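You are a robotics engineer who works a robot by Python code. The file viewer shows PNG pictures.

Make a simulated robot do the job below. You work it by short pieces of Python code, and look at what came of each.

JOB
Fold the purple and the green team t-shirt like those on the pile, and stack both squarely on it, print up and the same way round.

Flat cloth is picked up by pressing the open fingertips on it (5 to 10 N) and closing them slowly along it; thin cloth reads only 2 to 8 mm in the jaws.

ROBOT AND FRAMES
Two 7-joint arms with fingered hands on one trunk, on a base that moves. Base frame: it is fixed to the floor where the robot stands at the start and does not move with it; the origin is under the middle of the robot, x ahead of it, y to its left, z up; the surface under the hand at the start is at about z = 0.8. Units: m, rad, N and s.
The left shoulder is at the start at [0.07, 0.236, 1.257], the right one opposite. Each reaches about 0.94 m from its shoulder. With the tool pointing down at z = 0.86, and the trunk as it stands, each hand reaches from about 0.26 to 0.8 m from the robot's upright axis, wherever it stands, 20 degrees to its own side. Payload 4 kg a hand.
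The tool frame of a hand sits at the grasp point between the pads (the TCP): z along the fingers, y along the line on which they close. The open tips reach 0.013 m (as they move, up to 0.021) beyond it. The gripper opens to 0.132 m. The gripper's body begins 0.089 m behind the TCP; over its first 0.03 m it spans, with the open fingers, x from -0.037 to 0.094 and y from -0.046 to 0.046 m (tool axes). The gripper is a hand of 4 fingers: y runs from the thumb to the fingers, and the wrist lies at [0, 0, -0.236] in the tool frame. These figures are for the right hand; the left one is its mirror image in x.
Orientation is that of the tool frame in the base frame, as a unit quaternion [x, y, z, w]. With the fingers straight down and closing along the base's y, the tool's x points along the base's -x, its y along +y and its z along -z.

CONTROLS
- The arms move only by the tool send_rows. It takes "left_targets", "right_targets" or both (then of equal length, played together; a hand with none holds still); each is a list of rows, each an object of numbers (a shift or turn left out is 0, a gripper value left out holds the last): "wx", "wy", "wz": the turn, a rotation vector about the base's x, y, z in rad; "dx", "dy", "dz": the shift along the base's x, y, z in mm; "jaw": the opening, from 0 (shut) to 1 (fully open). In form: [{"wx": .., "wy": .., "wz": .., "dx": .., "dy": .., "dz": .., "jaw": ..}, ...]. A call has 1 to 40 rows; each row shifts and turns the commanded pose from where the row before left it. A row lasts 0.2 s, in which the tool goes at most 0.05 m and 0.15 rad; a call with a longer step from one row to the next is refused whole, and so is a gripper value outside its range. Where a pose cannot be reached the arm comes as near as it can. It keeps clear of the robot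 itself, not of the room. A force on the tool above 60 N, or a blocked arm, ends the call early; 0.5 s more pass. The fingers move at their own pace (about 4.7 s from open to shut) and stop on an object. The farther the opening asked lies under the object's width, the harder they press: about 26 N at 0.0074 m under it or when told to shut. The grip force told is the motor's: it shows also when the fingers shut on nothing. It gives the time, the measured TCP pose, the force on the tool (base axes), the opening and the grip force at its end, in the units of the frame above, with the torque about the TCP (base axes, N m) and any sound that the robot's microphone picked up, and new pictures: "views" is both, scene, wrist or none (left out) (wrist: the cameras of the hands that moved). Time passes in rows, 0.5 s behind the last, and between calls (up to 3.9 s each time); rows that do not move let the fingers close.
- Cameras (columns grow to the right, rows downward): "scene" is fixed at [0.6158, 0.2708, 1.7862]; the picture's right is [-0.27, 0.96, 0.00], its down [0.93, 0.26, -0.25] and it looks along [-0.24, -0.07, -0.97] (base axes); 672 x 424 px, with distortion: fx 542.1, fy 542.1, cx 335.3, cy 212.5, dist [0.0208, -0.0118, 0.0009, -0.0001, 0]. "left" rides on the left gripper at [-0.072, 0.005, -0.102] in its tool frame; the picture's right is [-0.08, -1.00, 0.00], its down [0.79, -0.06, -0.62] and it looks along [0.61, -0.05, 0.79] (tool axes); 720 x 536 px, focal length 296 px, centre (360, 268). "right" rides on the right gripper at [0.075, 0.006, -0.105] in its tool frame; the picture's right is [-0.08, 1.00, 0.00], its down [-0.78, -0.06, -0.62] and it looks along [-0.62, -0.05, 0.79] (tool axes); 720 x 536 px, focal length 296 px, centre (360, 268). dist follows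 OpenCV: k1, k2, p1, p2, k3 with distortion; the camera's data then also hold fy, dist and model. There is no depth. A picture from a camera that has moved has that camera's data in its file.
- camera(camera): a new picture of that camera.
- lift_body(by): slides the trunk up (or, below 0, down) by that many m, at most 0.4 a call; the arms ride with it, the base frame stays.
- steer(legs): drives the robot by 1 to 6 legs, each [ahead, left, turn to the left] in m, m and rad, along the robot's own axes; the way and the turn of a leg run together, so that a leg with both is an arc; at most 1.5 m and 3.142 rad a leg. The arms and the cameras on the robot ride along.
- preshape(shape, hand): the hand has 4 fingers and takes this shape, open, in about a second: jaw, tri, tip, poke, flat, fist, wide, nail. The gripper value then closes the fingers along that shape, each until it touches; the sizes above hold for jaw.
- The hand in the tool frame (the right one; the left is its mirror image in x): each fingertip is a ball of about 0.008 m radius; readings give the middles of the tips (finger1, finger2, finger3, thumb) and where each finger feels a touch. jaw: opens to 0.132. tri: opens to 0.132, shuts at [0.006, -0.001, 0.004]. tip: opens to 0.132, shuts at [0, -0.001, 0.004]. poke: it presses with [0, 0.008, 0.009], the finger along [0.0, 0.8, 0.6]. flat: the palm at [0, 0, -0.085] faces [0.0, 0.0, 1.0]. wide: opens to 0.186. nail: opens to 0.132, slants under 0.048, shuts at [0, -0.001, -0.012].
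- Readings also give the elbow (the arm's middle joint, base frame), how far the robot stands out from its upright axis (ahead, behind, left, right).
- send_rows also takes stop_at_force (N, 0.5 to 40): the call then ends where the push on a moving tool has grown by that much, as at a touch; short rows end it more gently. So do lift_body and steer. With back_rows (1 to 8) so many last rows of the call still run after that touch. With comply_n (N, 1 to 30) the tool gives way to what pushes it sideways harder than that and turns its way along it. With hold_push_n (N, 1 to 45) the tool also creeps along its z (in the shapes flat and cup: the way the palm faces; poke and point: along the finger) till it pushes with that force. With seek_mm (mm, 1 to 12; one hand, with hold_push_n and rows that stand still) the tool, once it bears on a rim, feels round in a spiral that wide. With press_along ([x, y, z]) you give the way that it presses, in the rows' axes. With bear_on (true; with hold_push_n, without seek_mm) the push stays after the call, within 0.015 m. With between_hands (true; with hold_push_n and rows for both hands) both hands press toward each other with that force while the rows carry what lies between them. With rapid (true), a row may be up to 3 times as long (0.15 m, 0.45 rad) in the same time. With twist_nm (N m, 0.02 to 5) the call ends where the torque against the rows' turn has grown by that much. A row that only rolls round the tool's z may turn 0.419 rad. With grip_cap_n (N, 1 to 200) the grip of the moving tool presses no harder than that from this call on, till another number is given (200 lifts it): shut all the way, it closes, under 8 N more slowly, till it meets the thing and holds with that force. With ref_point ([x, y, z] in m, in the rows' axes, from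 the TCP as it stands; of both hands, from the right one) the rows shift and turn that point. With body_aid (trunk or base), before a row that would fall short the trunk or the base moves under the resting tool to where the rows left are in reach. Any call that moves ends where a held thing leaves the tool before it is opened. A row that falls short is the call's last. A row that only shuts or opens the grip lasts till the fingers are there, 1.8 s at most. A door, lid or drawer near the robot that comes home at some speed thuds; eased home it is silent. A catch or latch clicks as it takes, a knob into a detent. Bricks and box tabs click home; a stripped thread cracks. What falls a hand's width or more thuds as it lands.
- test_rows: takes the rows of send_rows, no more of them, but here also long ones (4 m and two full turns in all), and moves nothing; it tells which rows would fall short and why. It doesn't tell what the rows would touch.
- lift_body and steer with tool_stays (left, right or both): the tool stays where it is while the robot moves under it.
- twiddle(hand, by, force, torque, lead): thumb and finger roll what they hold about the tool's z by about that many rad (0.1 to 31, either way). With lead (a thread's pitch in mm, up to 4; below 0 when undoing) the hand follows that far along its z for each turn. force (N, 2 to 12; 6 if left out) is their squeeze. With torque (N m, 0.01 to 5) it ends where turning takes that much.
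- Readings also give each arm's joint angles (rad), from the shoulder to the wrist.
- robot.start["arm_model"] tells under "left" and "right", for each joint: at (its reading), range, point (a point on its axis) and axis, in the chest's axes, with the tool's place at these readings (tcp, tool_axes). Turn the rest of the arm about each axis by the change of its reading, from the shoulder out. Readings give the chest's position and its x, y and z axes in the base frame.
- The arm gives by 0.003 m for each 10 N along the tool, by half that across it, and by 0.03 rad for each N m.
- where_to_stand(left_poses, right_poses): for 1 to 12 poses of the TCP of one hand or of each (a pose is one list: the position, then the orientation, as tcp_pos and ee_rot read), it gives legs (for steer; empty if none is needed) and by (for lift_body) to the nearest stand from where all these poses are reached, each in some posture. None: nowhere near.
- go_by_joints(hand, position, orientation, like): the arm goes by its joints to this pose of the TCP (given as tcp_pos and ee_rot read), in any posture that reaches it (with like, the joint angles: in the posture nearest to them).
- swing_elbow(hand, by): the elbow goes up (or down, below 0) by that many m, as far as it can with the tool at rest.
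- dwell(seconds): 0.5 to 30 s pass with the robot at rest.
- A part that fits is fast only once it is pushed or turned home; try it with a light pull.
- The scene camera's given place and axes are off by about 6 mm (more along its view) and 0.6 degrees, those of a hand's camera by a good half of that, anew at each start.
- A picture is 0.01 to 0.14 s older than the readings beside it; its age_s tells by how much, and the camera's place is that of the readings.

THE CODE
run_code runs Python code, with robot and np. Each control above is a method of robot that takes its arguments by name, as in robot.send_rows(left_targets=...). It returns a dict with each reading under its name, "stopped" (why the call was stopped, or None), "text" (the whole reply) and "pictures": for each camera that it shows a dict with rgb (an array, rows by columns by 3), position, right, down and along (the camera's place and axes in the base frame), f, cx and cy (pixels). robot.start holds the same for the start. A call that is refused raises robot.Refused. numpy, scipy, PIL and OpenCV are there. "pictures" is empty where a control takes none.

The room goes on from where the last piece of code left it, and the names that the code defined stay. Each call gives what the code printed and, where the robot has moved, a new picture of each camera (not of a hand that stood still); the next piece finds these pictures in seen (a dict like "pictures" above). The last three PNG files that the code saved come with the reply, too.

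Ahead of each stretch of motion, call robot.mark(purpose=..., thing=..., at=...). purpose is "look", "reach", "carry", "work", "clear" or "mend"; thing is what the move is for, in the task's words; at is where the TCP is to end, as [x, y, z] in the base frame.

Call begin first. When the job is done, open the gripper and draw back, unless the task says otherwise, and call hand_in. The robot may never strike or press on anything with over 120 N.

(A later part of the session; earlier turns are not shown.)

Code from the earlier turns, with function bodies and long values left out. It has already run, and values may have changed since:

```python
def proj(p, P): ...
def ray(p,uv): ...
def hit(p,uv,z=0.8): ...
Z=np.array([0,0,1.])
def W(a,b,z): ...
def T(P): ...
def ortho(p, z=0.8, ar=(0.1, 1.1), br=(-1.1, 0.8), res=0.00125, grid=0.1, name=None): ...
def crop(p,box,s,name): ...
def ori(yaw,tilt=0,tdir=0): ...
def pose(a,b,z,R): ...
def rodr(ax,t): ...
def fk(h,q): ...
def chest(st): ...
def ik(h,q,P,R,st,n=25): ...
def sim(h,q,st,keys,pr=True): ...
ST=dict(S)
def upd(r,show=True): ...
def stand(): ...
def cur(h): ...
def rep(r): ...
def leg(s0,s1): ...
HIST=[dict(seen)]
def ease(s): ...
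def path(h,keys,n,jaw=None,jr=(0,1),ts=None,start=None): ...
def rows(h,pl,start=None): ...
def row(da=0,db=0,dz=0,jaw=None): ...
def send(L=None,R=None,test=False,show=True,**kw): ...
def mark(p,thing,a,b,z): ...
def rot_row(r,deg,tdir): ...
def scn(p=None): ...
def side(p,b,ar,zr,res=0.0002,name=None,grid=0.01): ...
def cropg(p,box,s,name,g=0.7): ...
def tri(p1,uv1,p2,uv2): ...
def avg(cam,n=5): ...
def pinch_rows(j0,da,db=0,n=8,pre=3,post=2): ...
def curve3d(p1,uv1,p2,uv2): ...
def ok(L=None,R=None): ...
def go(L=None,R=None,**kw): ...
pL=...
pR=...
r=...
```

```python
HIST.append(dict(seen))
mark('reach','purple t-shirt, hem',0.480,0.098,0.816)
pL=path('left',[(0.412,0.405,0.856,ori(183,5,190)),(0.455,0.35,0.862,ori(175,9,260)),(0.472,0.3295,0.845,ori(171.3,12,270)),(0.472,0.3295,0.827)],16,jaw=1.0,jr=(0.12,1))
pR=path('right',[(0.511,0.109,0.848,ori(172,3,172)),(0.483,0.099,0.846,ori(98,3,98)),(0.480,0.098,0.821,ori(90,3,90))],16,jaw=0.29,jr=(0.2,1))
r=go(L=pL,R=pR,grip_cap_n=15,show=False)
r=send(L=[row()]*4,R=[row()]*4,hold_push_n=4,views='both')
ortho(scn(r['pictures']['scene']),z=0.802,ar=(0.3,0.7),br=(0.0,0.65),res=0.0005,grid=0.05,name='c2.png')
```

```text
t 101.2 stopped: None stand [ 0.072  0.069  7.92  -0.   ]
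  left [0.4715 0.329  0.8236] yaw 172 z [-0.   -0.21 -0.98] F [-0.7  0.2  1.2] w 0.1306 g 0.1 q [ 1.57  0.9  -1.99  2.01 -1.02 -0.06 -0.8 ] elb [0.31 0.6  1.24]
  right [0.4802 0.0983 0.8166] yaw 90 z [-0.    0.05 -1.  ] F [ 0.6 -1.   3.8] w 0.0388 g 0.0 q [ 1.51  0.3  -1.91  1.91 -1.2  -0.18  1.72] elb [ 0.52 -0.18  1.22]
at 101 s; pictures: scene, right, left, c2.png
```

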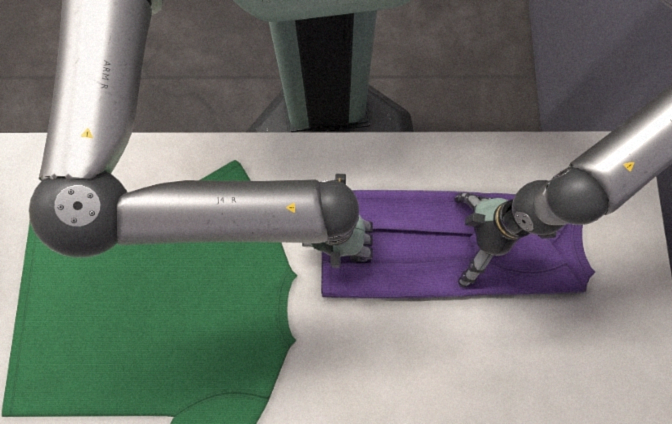

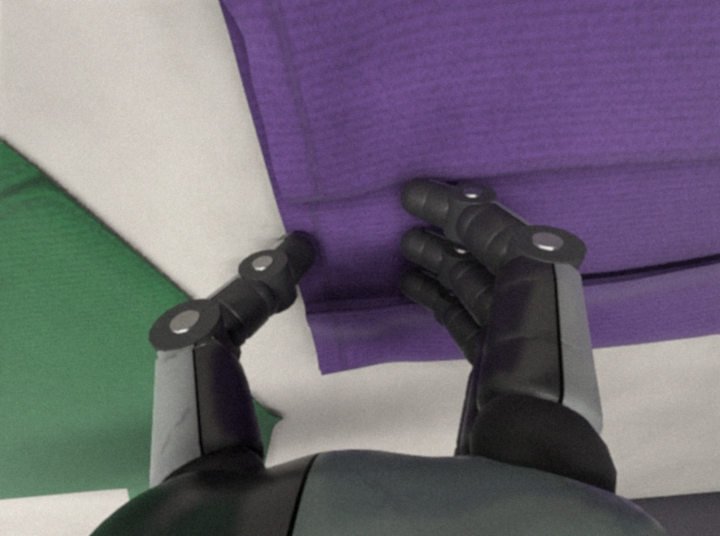

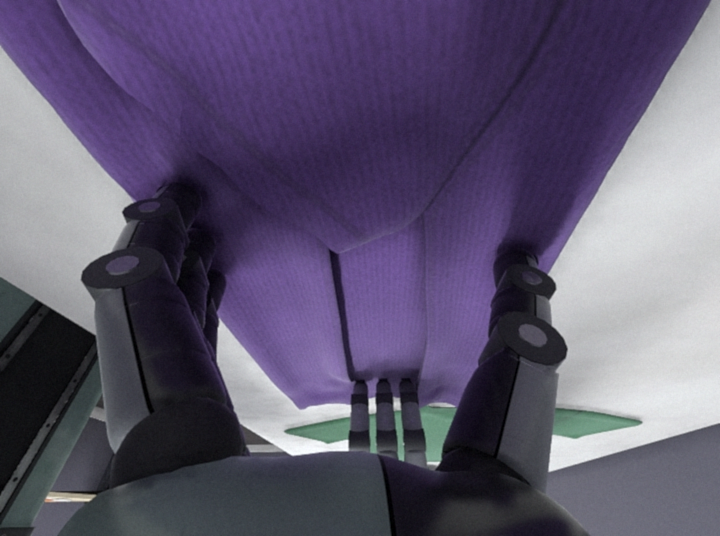

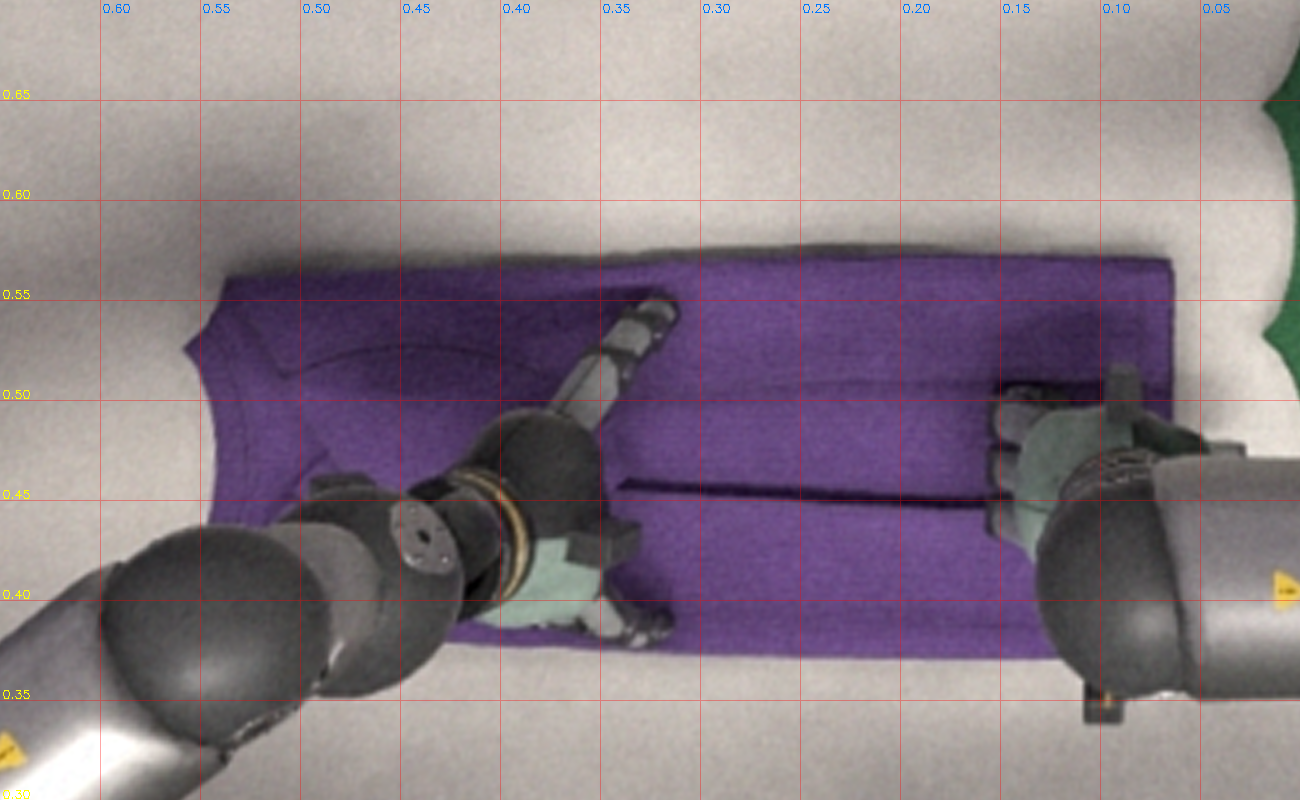

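```python
HIST.append(dict(seen))
mark('work','purple t-shirt, hem',0.480,0.118,0.815)
r=send(R=pinch_rows(0.29,0,0.021,pre=2),hold_push_n=7,grip_cap_n=16,views='both')
print(ST['right_fingertips'])
cropg(r['pictures']['right'],(160,0,560,420),2,'c0.png')
cropg(robot.camera(camera='left')['pictures']['left'],(260,300,500,460),4,'c1.png')
ortho(scn(r['pictures']['scene']),z=0.802,ar=(0.3,0.7),br=(0.0,0.65),res=0.0005,grid=0.05,name='c2.png')
```

```text
t 104.1 stopped: None stand [ 0.072  0.069  7.92  -0.   ]
  left [0.4712 0.3289 0.824 ] yaw 172 z [-0.   -0.2  -0.98] F [-1.   0.3  1.7] w 0.131 g 0.1 q [ 1.57  0.9  -1.99  2.01 -1.02 -0.05 -0.79] elb [0.31 0.6  1.24]
  right [0.4801 0.1189 0.8138] yaw 90 z [-0.    0.05 -1.  ] F [-0.1 -1.9  9.3] w 0.0086 g 16.3 q [ 1.49  0.25 -1.9   1.86 -1.2  -0.18  1.73] elb [ 0.52 -0.16  1.22]
[[0.0233, 0.006, 0.002], [0.0005, 0.0126, 0.004], [-0.0232, 0.0051, 0.0018], [0.0005, -0.0056, -0.0009]]
at 104 s; pictures: scene, right, c0.png, c1.png, c2.png
```

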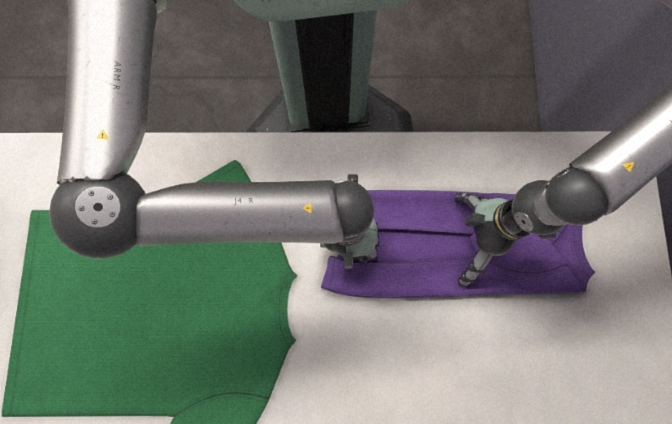

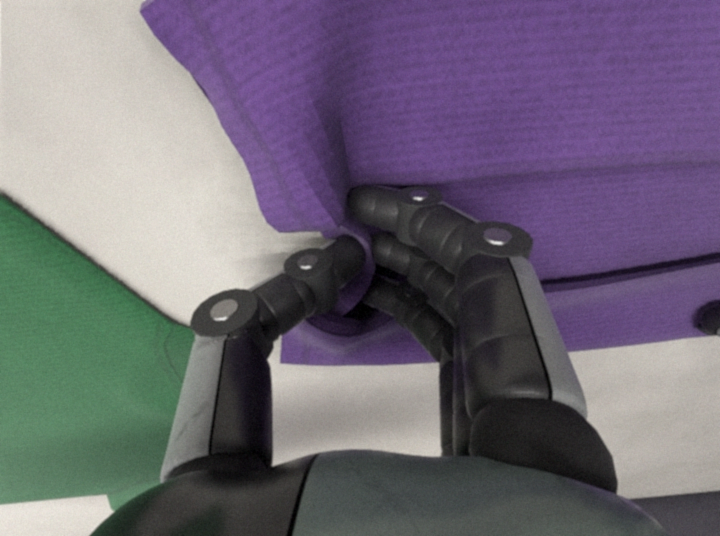

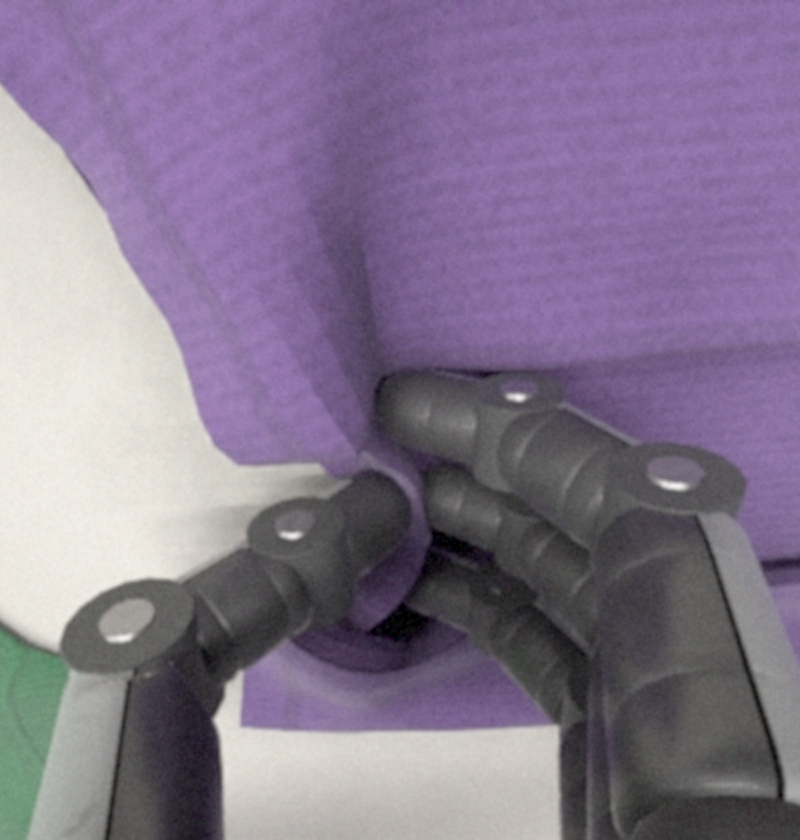

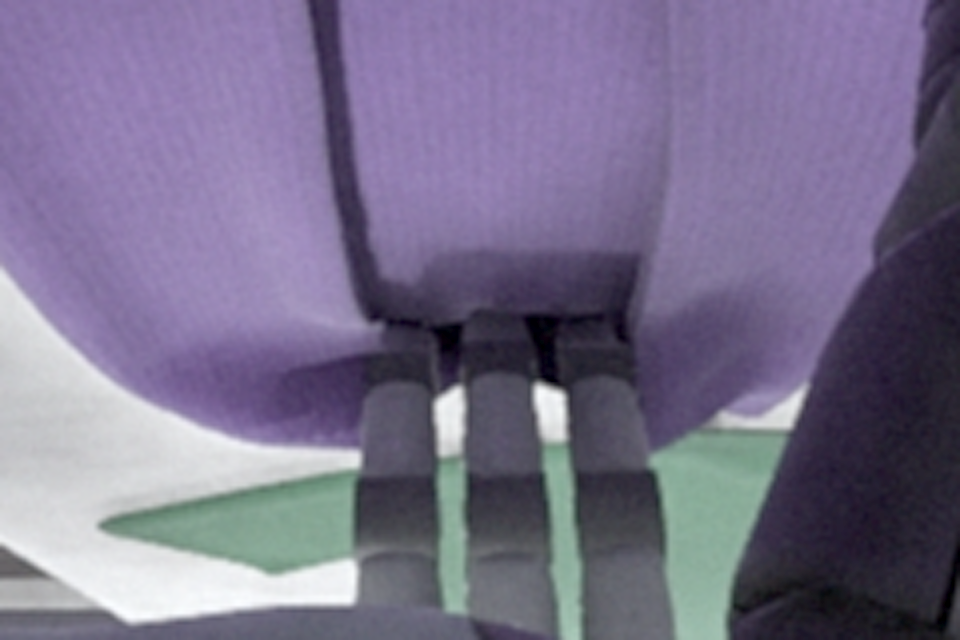

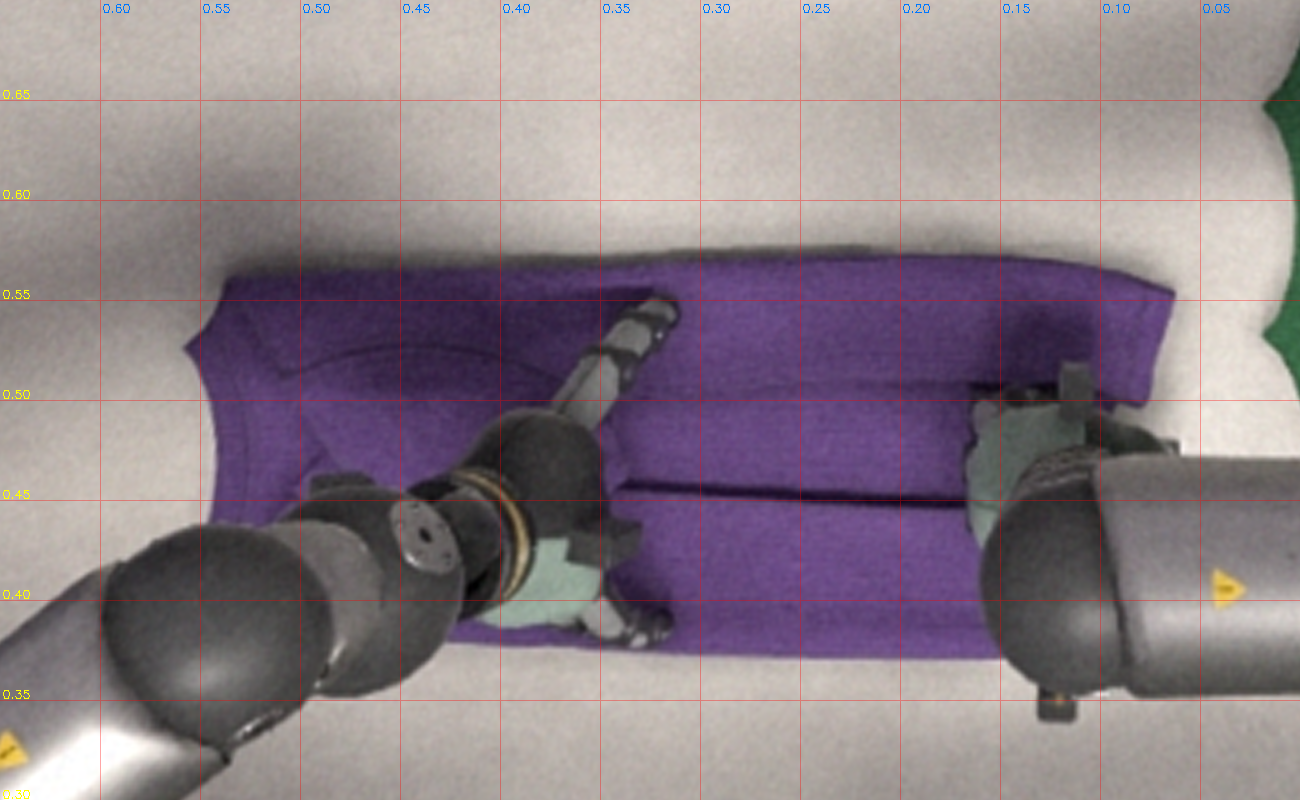

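```python
HIST.append(dict(seen))
mark('work','purple t-shirt, half fold',0.44,0.25,0.85)
PL,RL=cur('left'); PR,RR=cur('right')
n=16; pL=[]; pR=[]
for i in range(1,n+1):
    s=ease(i/n); phi=np.radians(3.3+61.7*s); d=s**1.5
    sh=W(-0.04*d,-0.245*d,0)
    pL.append((PL+sh-0.0007*Z*min(1,4*s),RL,None))
    rr=0.191-0.003*min(1,3*s)
    pR.append((W(0.480,0.310-rr*np.cos(phi),0.803+rr*np.sin(phi))+sh,ori(90,3+12*min(1,1.6*s),90),None))
r=go(L=pL,R=pR,views='both')
```

```text
t 108.6 stopped: None stand [7.20e-02 6.90e-02 7.92e+00 1.00e-03]
  left [0.431  0.0822 0.8236] yaw 172 z [-0.01 -0.2  -0.98] F [-0.4  1.2  3.6] w 0.1314 g 0.0 q [ 1.45  0.26 -1.86  1.99 -1.11 -0.24 -0.19] elb [0.44 0.42 1.21]
  right [ 0.4403 -0.0144  0.9712] yaw 90 z [ 0.    0.26 -0.97] F [ 0.4 -0.2 -0.7] w 0.0 g 16.6 q [ 1.75  0.92 -1.7   2.49 -1.24  0.04  1.72] elb [ 0.44 -0.38  1.3 ]
at 109 s; pictures: scene, right, left
```

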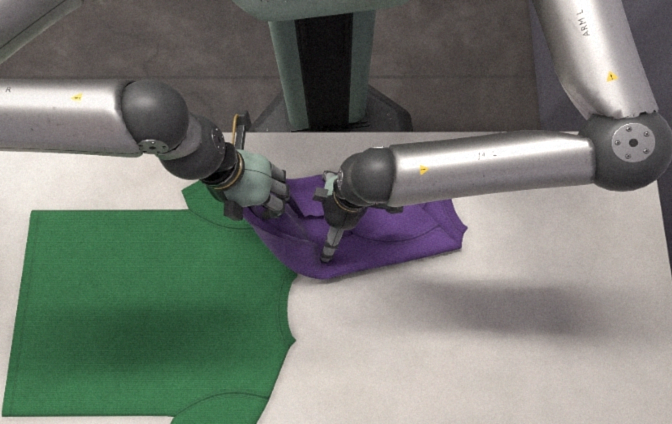

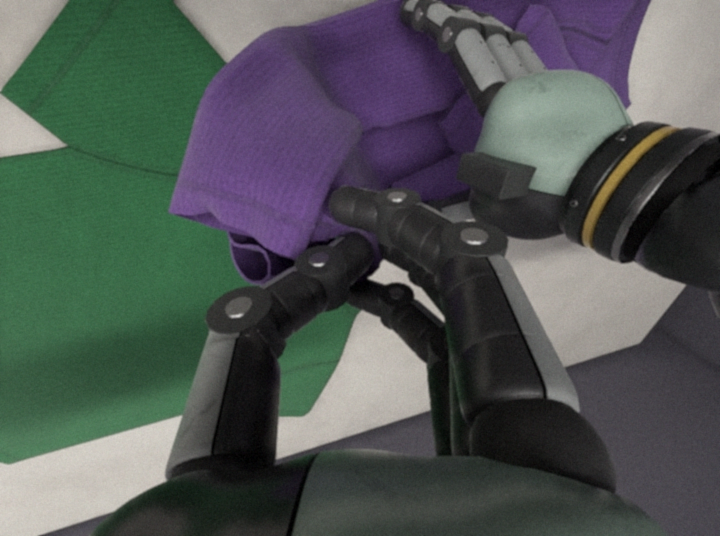

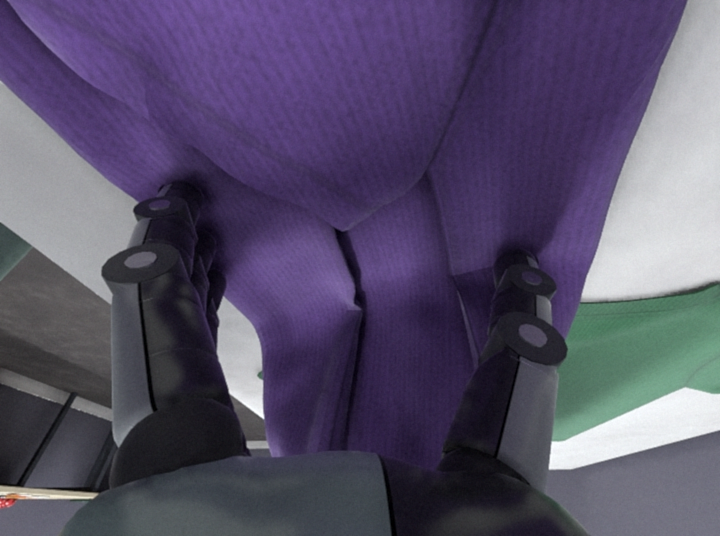

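```python
HIST.append(dict(seen))
ps=avg('scene',3)
ortho(scn(ps),z=0.805,ar=(0.25,0.65),br=(-0.2,0.4),res=0.0005,grid=0.05,name='c2.png')
cropg(seen['right'],(140,0,660,340),2,'c0.png')
ortho(seen['left'],z=0.81,ar=(0.3,0.6),br=(-0.15,0.2),res=0.0005,grid=0.05,name='c1.png')
print(ST['left_fingertips'])
```

```text
[[-0.0229, 0.0754, 0.0064], [0.0006, 0.0747, 0.0045], [0.023, 0.0738, 0.0043], [-0.0005, -0.076, 0.0031]]
at 109 s; pictures: c2.png, c0.png, c1.png
```

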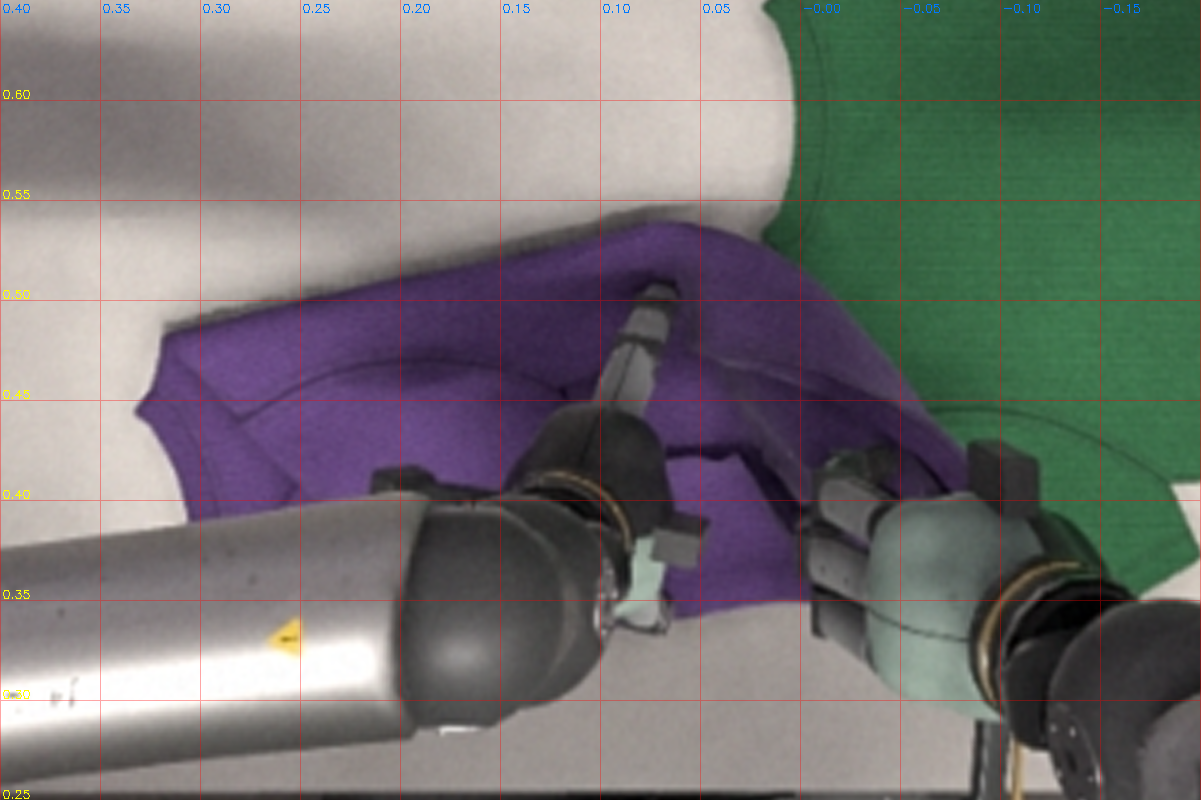

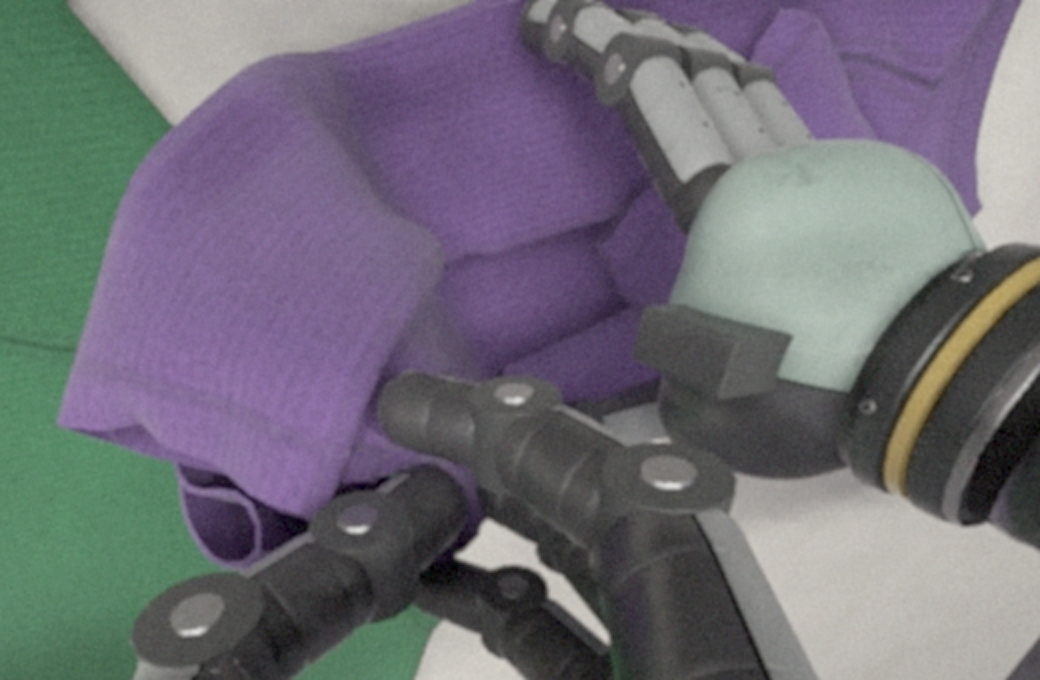

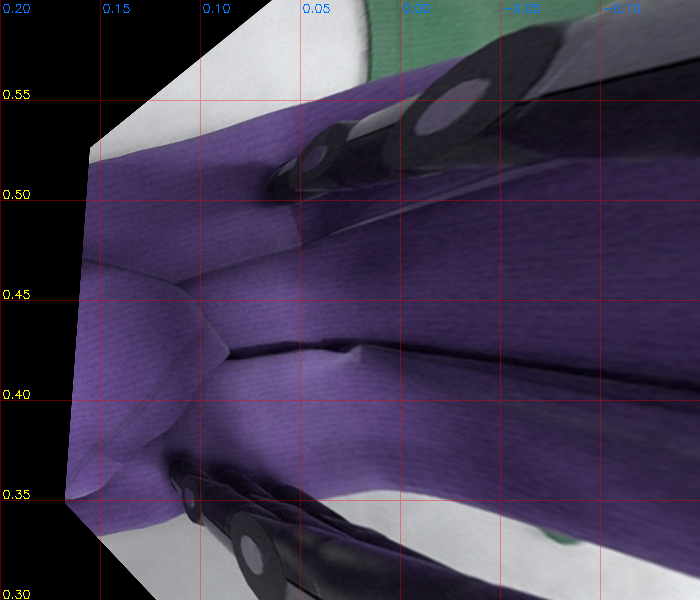

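```python
pL=path('left',[(0.431,0.0835,0.8255,ori(171.5,27,268))],7)
pR=path('right',[(0.443,0.032,1.000,ori(92,4,90))],7)
r=go(L=pL,R=pR,views='both')
ortho(scn(r['pictures']['scene']),z=0.805,ar=(0.25,0.65),br=(-0.2,0.4),res=0.0005,grid=0.05,name='c2.png')
```

```text
t 110.6 stopped: None stand [7.20e-02 6.90e-02 7.92e+00 1.00e-03]
  left [0.4322 0.084  0.8278] yaw 172 z [-0.02 -0.45 -0.89] F [0.4 2.  9.9] w 0.1312 g 0.0 q [ 1.37  0.5  -1.85  2.05 -0.85 -0.19 -0.44] elb [0.4  0.49 1.18]
  right [0.4425 0.0322 0.9996] yaw 92 z [ 0.    0.07 -1.  ] F [ 0.1 -0.4 -0.6] w 0.0 g 15.7 q [ 1.97  0.55 -1.79  2.37 -1.25  0.2   1.93] elb [ 0.48 -0.27  1.37]
at 111 s; pictures: scene, right, left, c2.png
```

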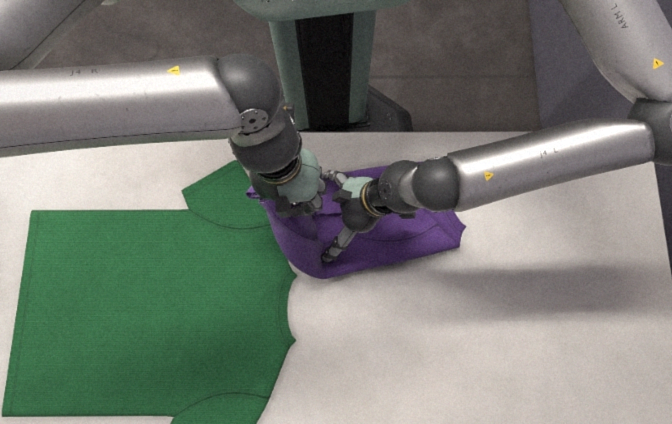

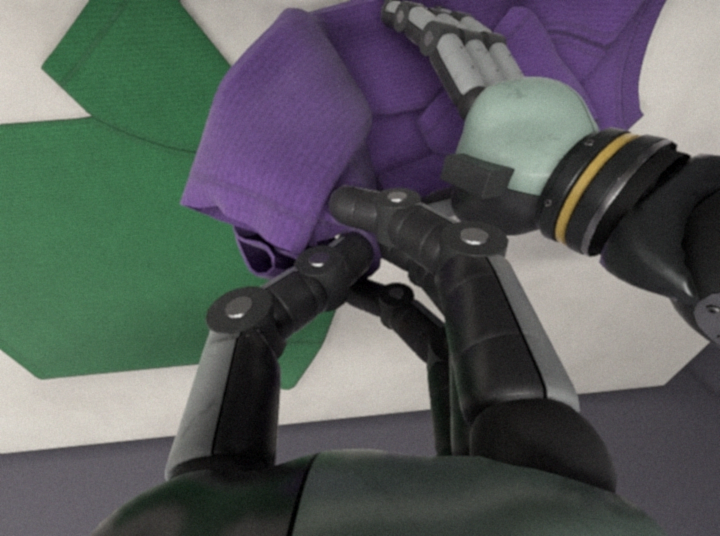

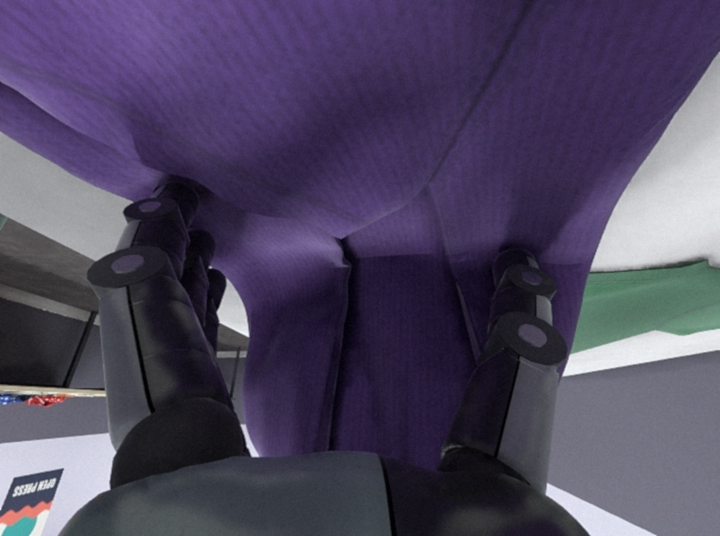

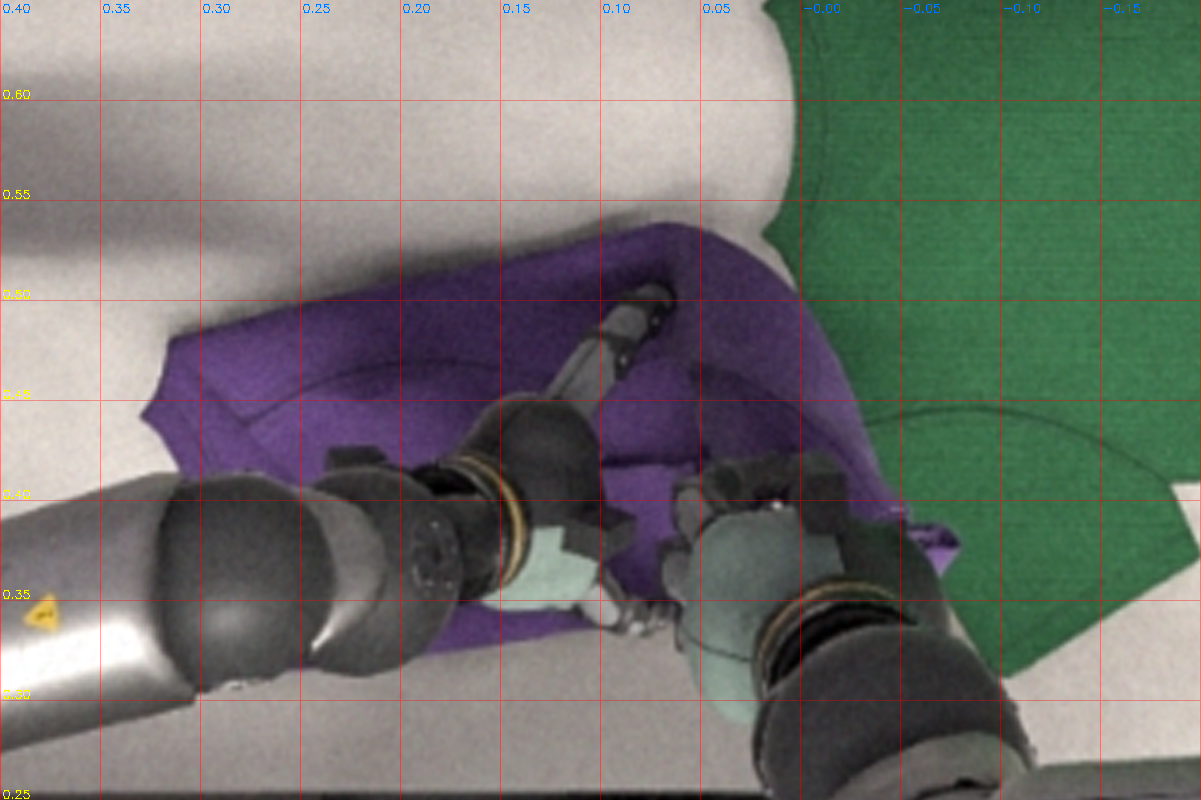

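```python
HIST.append(dict(seen))
H0=np.array([0.435,0.075]); U=np.array([-0.19,0.982])
def al(s,z,R=None,off=0.0):
    p=H0+s*U+off*np.array([U[1],-U[0]]); return (p[0],p[1],z,R)
mark('work','purple t-shirt, half fold',*al(0.178,0.85)[:3])
pR=path('right',[al(0.0,1.006,ori(98,0,281),.005),al(0.052,0.998,ori(100,5,281),.005),al(0.10,0.973,ori(101,10,281),.005),al(0.163,0.898,ori(101,18,281),.005),al(0.176,0.856,ori(101,20,281),.005)],18)
pL=path('left',[(0.43,0.125,0.868,ori(173,25,268)),(0.42,0.30,0.89,ori(180,15,270)),(0.41,0.47,0.885,ori(185,3,270))],14)
pL+= [pL[-1]]*4
r=go(L=pL,R=pR,views='both')
ortho(scn(r['pictures']['scene']),z=0.81,ar=(0.25,0.65),br=(-0.1,0.5),res=0.0005,grid=0.05,name='c2.png')
```

```text
TEST right hand would fall short: row 14, 15, 16, 17 (row 14: joint 2, 5 at its end (1 is at the shoulder); short by 0.01 m and 0.017 rad; no clear posture reaches the last pose from here; it does with the base 0.071 m ahead and 0.071 to the left; it does with the tool turned by [0.244, -0.07, 0.07] rad about the base axes; with body_aid the robot looks for a place from which the rows are in reach)
left fingertips at the last pose, as now bent (base frame): [[0.186, 0.559, 0.875], [0.196, 0.538, 0.87
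Traceback (most recent call last):
  File "code51", line 10, in <module>
    r=go(L=pL,R=pR,views='both')
  File "code40", line 11, in go
    if not ok(L,R): raise RuntimeError('out of reach')
                    ^^^^^^^^^^^^^^^^^^^^^^^^^^^^^^^^^^
RuntimeError: out of reach
at 111 s; pictures: scene
```

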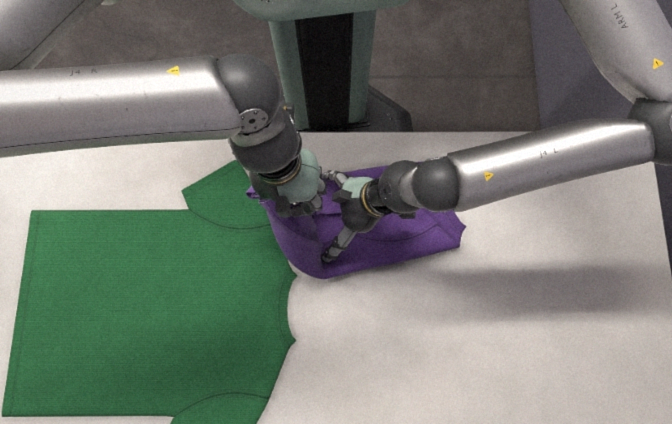

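```python
for tl in (12,9,6,3,0):
    pR=path('right',[al(0.0,1.006,ori(98,0,281),.005),al(0.052,0.998,ori(100,tl*.25,281),.005),al(0.10,0.973,ori(101,tl*.5,281),.005),al(0.163,0.898,ori(101,tl*.9,281),.005),al(0.176,0.858,ori(101,tl,281),.005)],18)
    if robot.test_rows(left_targets=rows('left',pL),right_targets=rows('right',pR))['text'].startswith('every'): break
print(tl)
r=go(L=pL,R=pR,views='both')
ortho(scn(r['pictures']['scene']),z=0.81,ar=(0.25,0.65),br=(-0.1,0.5),res=0.0005,grid=0.05,name='c2.png')
```

```text
12
t 115.5 stopped: None stand [7.20e-02 6.90e-02 7.92e+00 2.00e-03]
  left [0.4091 0.4711 0.8816] yaw -175 z [ 0.01 -0.06 -1.  ] F [-0.5  0.5  0.1] w 0.131 g 0.2 q [ 1.71  1.3  -1.95  2.18 -1.3  -0.08 -0.77] elb [0.18 0.65 1.26]
  right [0.407  0.2483 0.8584] yaw 101 z [ 0.04 -0.2  -0.98] F [0.1 0.2 0. ] w 0.0 g 15.8 q [ 1.6  -0.4  -1.9   1.44 -1.44  0.11  1.78] elb [0.46 0.05 1.26]
at 116 s; pictures: scene, right, left, c2.png
```

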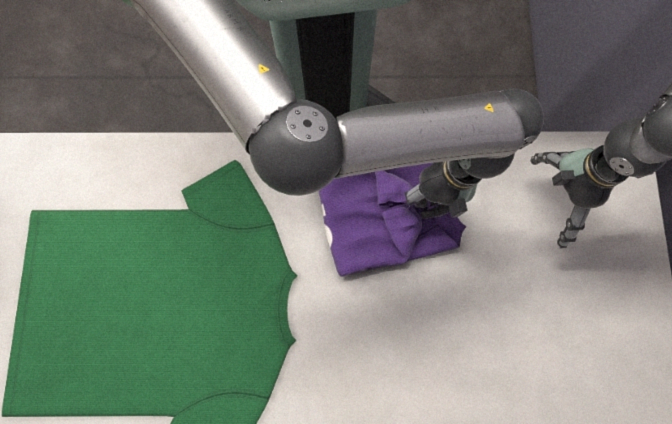

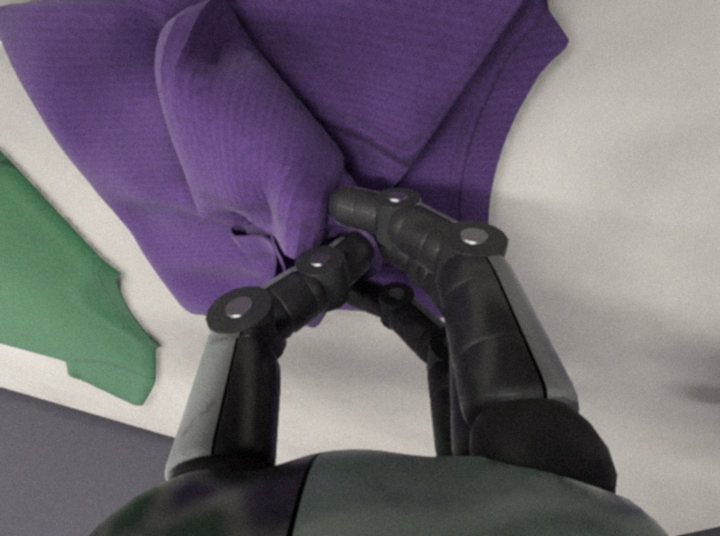

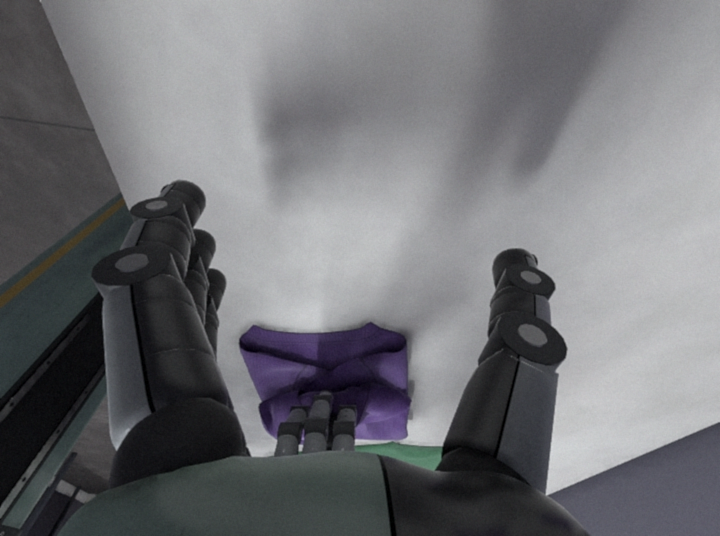

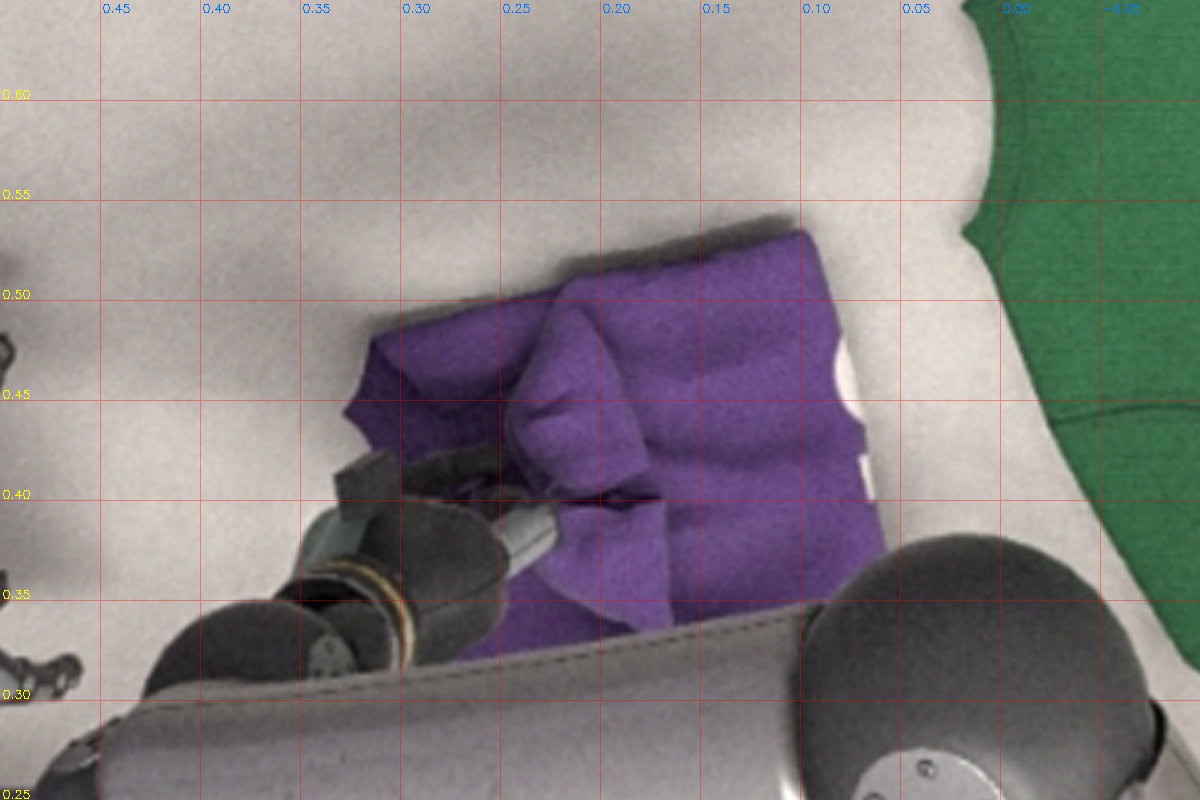

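```python
HIST.append(dict(seen))
r=go(R=path('right',[al(0.185,0.853,ori(101,0,281),.005)],8,jaw=0.33),views='both')
ortho(scn(r['pictures']['scene']),z=0.81,ar=(0.25,0.6),br=(0.0,0.4),res=0.0004,grid=0.05,name='c2.png')
cropg(robot.camera(camera='left')['pictures']['left'],(220,300,440,460),5,'c1.png')
```

```text
t 117.6 stopped: None stand [ 0.072  0.069  7.92  -0.   ]
  left [0.4089 0.4713 0.8817] yaw -175 z [ 0.01 -0.06 -1.  ] F [-0.4  0.3  0.2] w 0.131 g 0.0 q [ 1.71  1.3  -1.95  2.18 -1.3  -0.07 -0.77] elb [0.18 0.65 1.26]
  right [0.4037 0.2574 0.8524] yaw 101 z [-0.  0. -1.] F [ 0.2 -0.2 -0.2] w 0.0428 g 0.0 q [ 1.66 -0.25 -1.93  1.66 -1.18  0.05  1.84] elb [0.48 0.   1.27]
at 118 s; pictures: scene, right, c2.png, c1.png
```

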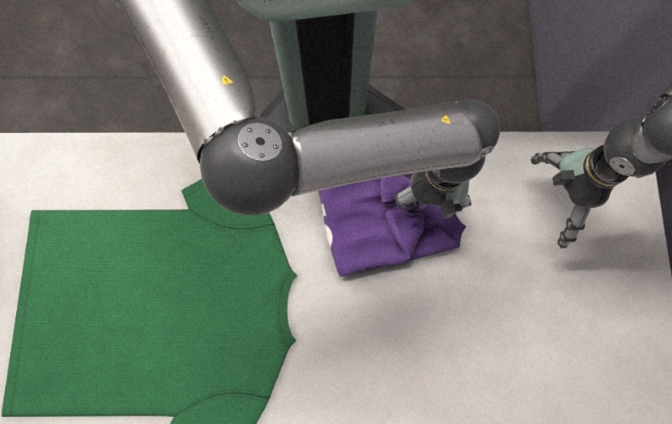

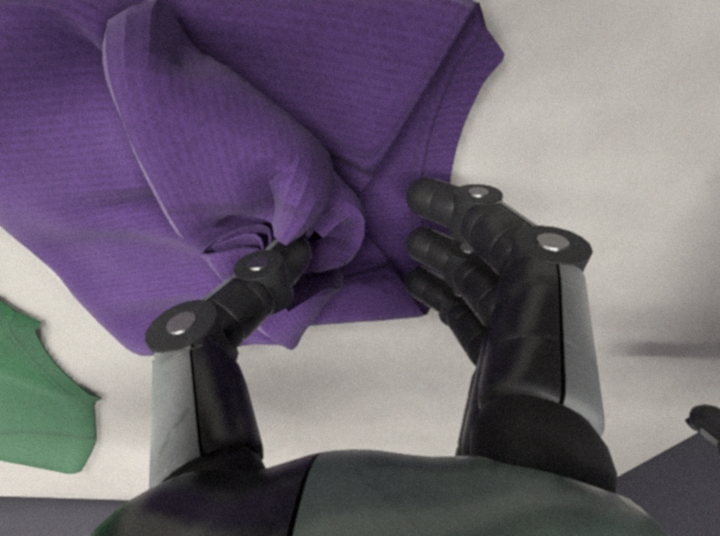

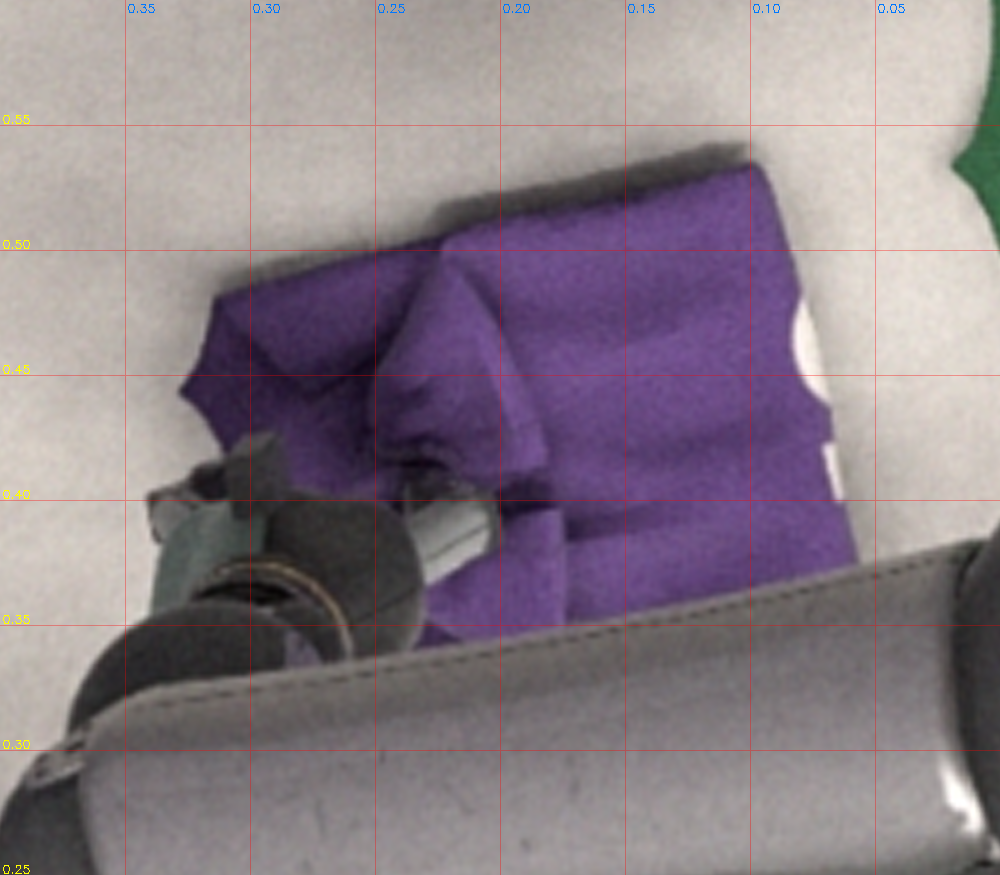

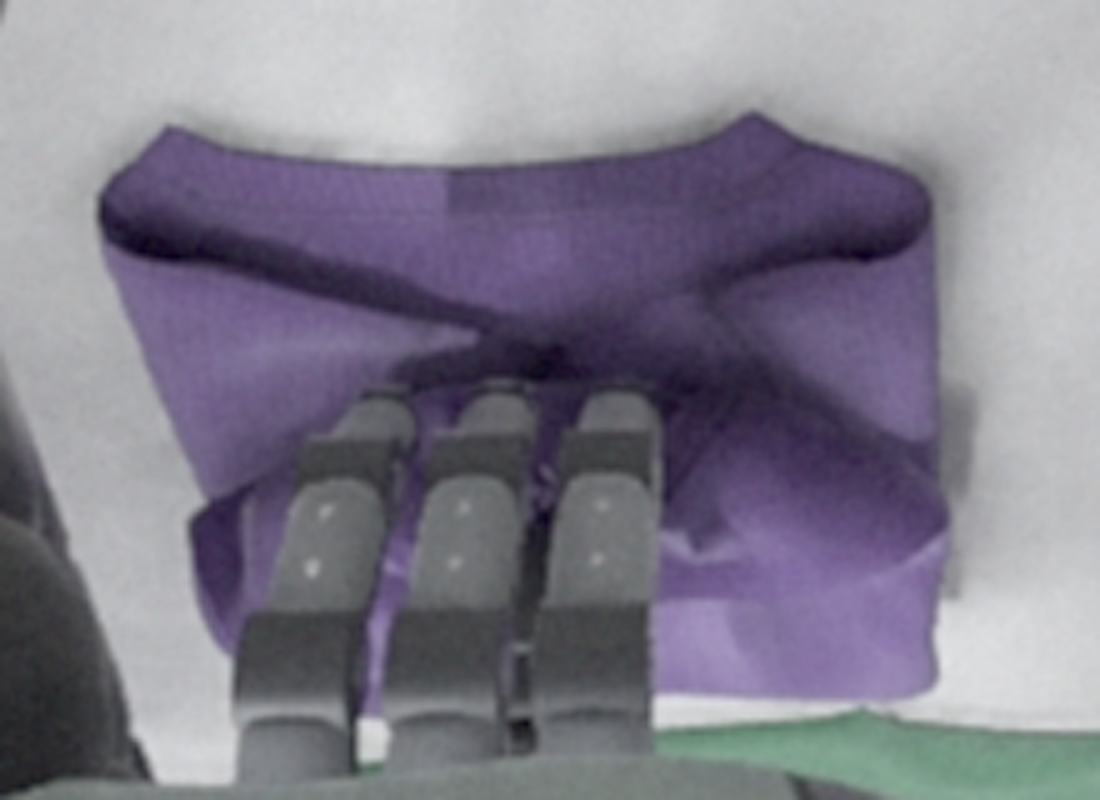

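```python
HIST.append(dict(seen))
ps=avg('scene',4)
cropg(ps,(360,160,480,280),8,'c0.png')
cropg(seen['right'],(90,0,420,360),3,'c1.png')
sp=scn(ps)
uv=proj(sp,W(0.396,0.176,0.81)); print(uv,tri(sp,uv,seen['right'],(200,252)))
uv=proj(sp,W(0.503,0.223,0.81)); print(uv,tri(sp,uv,seen['right'],(293,347)))
uv=proj(sp,W(0.535,0.098,0.81)); print(uv,tri(sp,uv,seen['right'],(140,354)))
print([T(hit(seen['right'],(140,0),z)).round(3) for z in (0.82,0.83,0.84)],[T(hit(seen['right'],(105,45),z)).round(3) for z in (0.84,0.85,0.86)])
```

```text
[381.86372696 201.4153683 ] (array([0.4108, 0.179 , 0.8475]), 0.0151)
[409.17057396 258.20102251] (array([0.5061, 0.2214, 0.8271]), 0.0015)
[340.26979313 275.87321298] (array([0.5382, 0.1009, 0.819 ]), 0.007)
[array([0.329, 0.172, 0.82 ]), array([0.329, 0.177, 0.83 ]), array([0.329, 0.183, 0.84 ])] [array([0.341, 0.168, 0.84 ]), array([0.34 , 0.175, 0.85 ]), array([0.339, 0.182, 0.86 ])]
at 118 s; pictures: c0.png, c1.png
```

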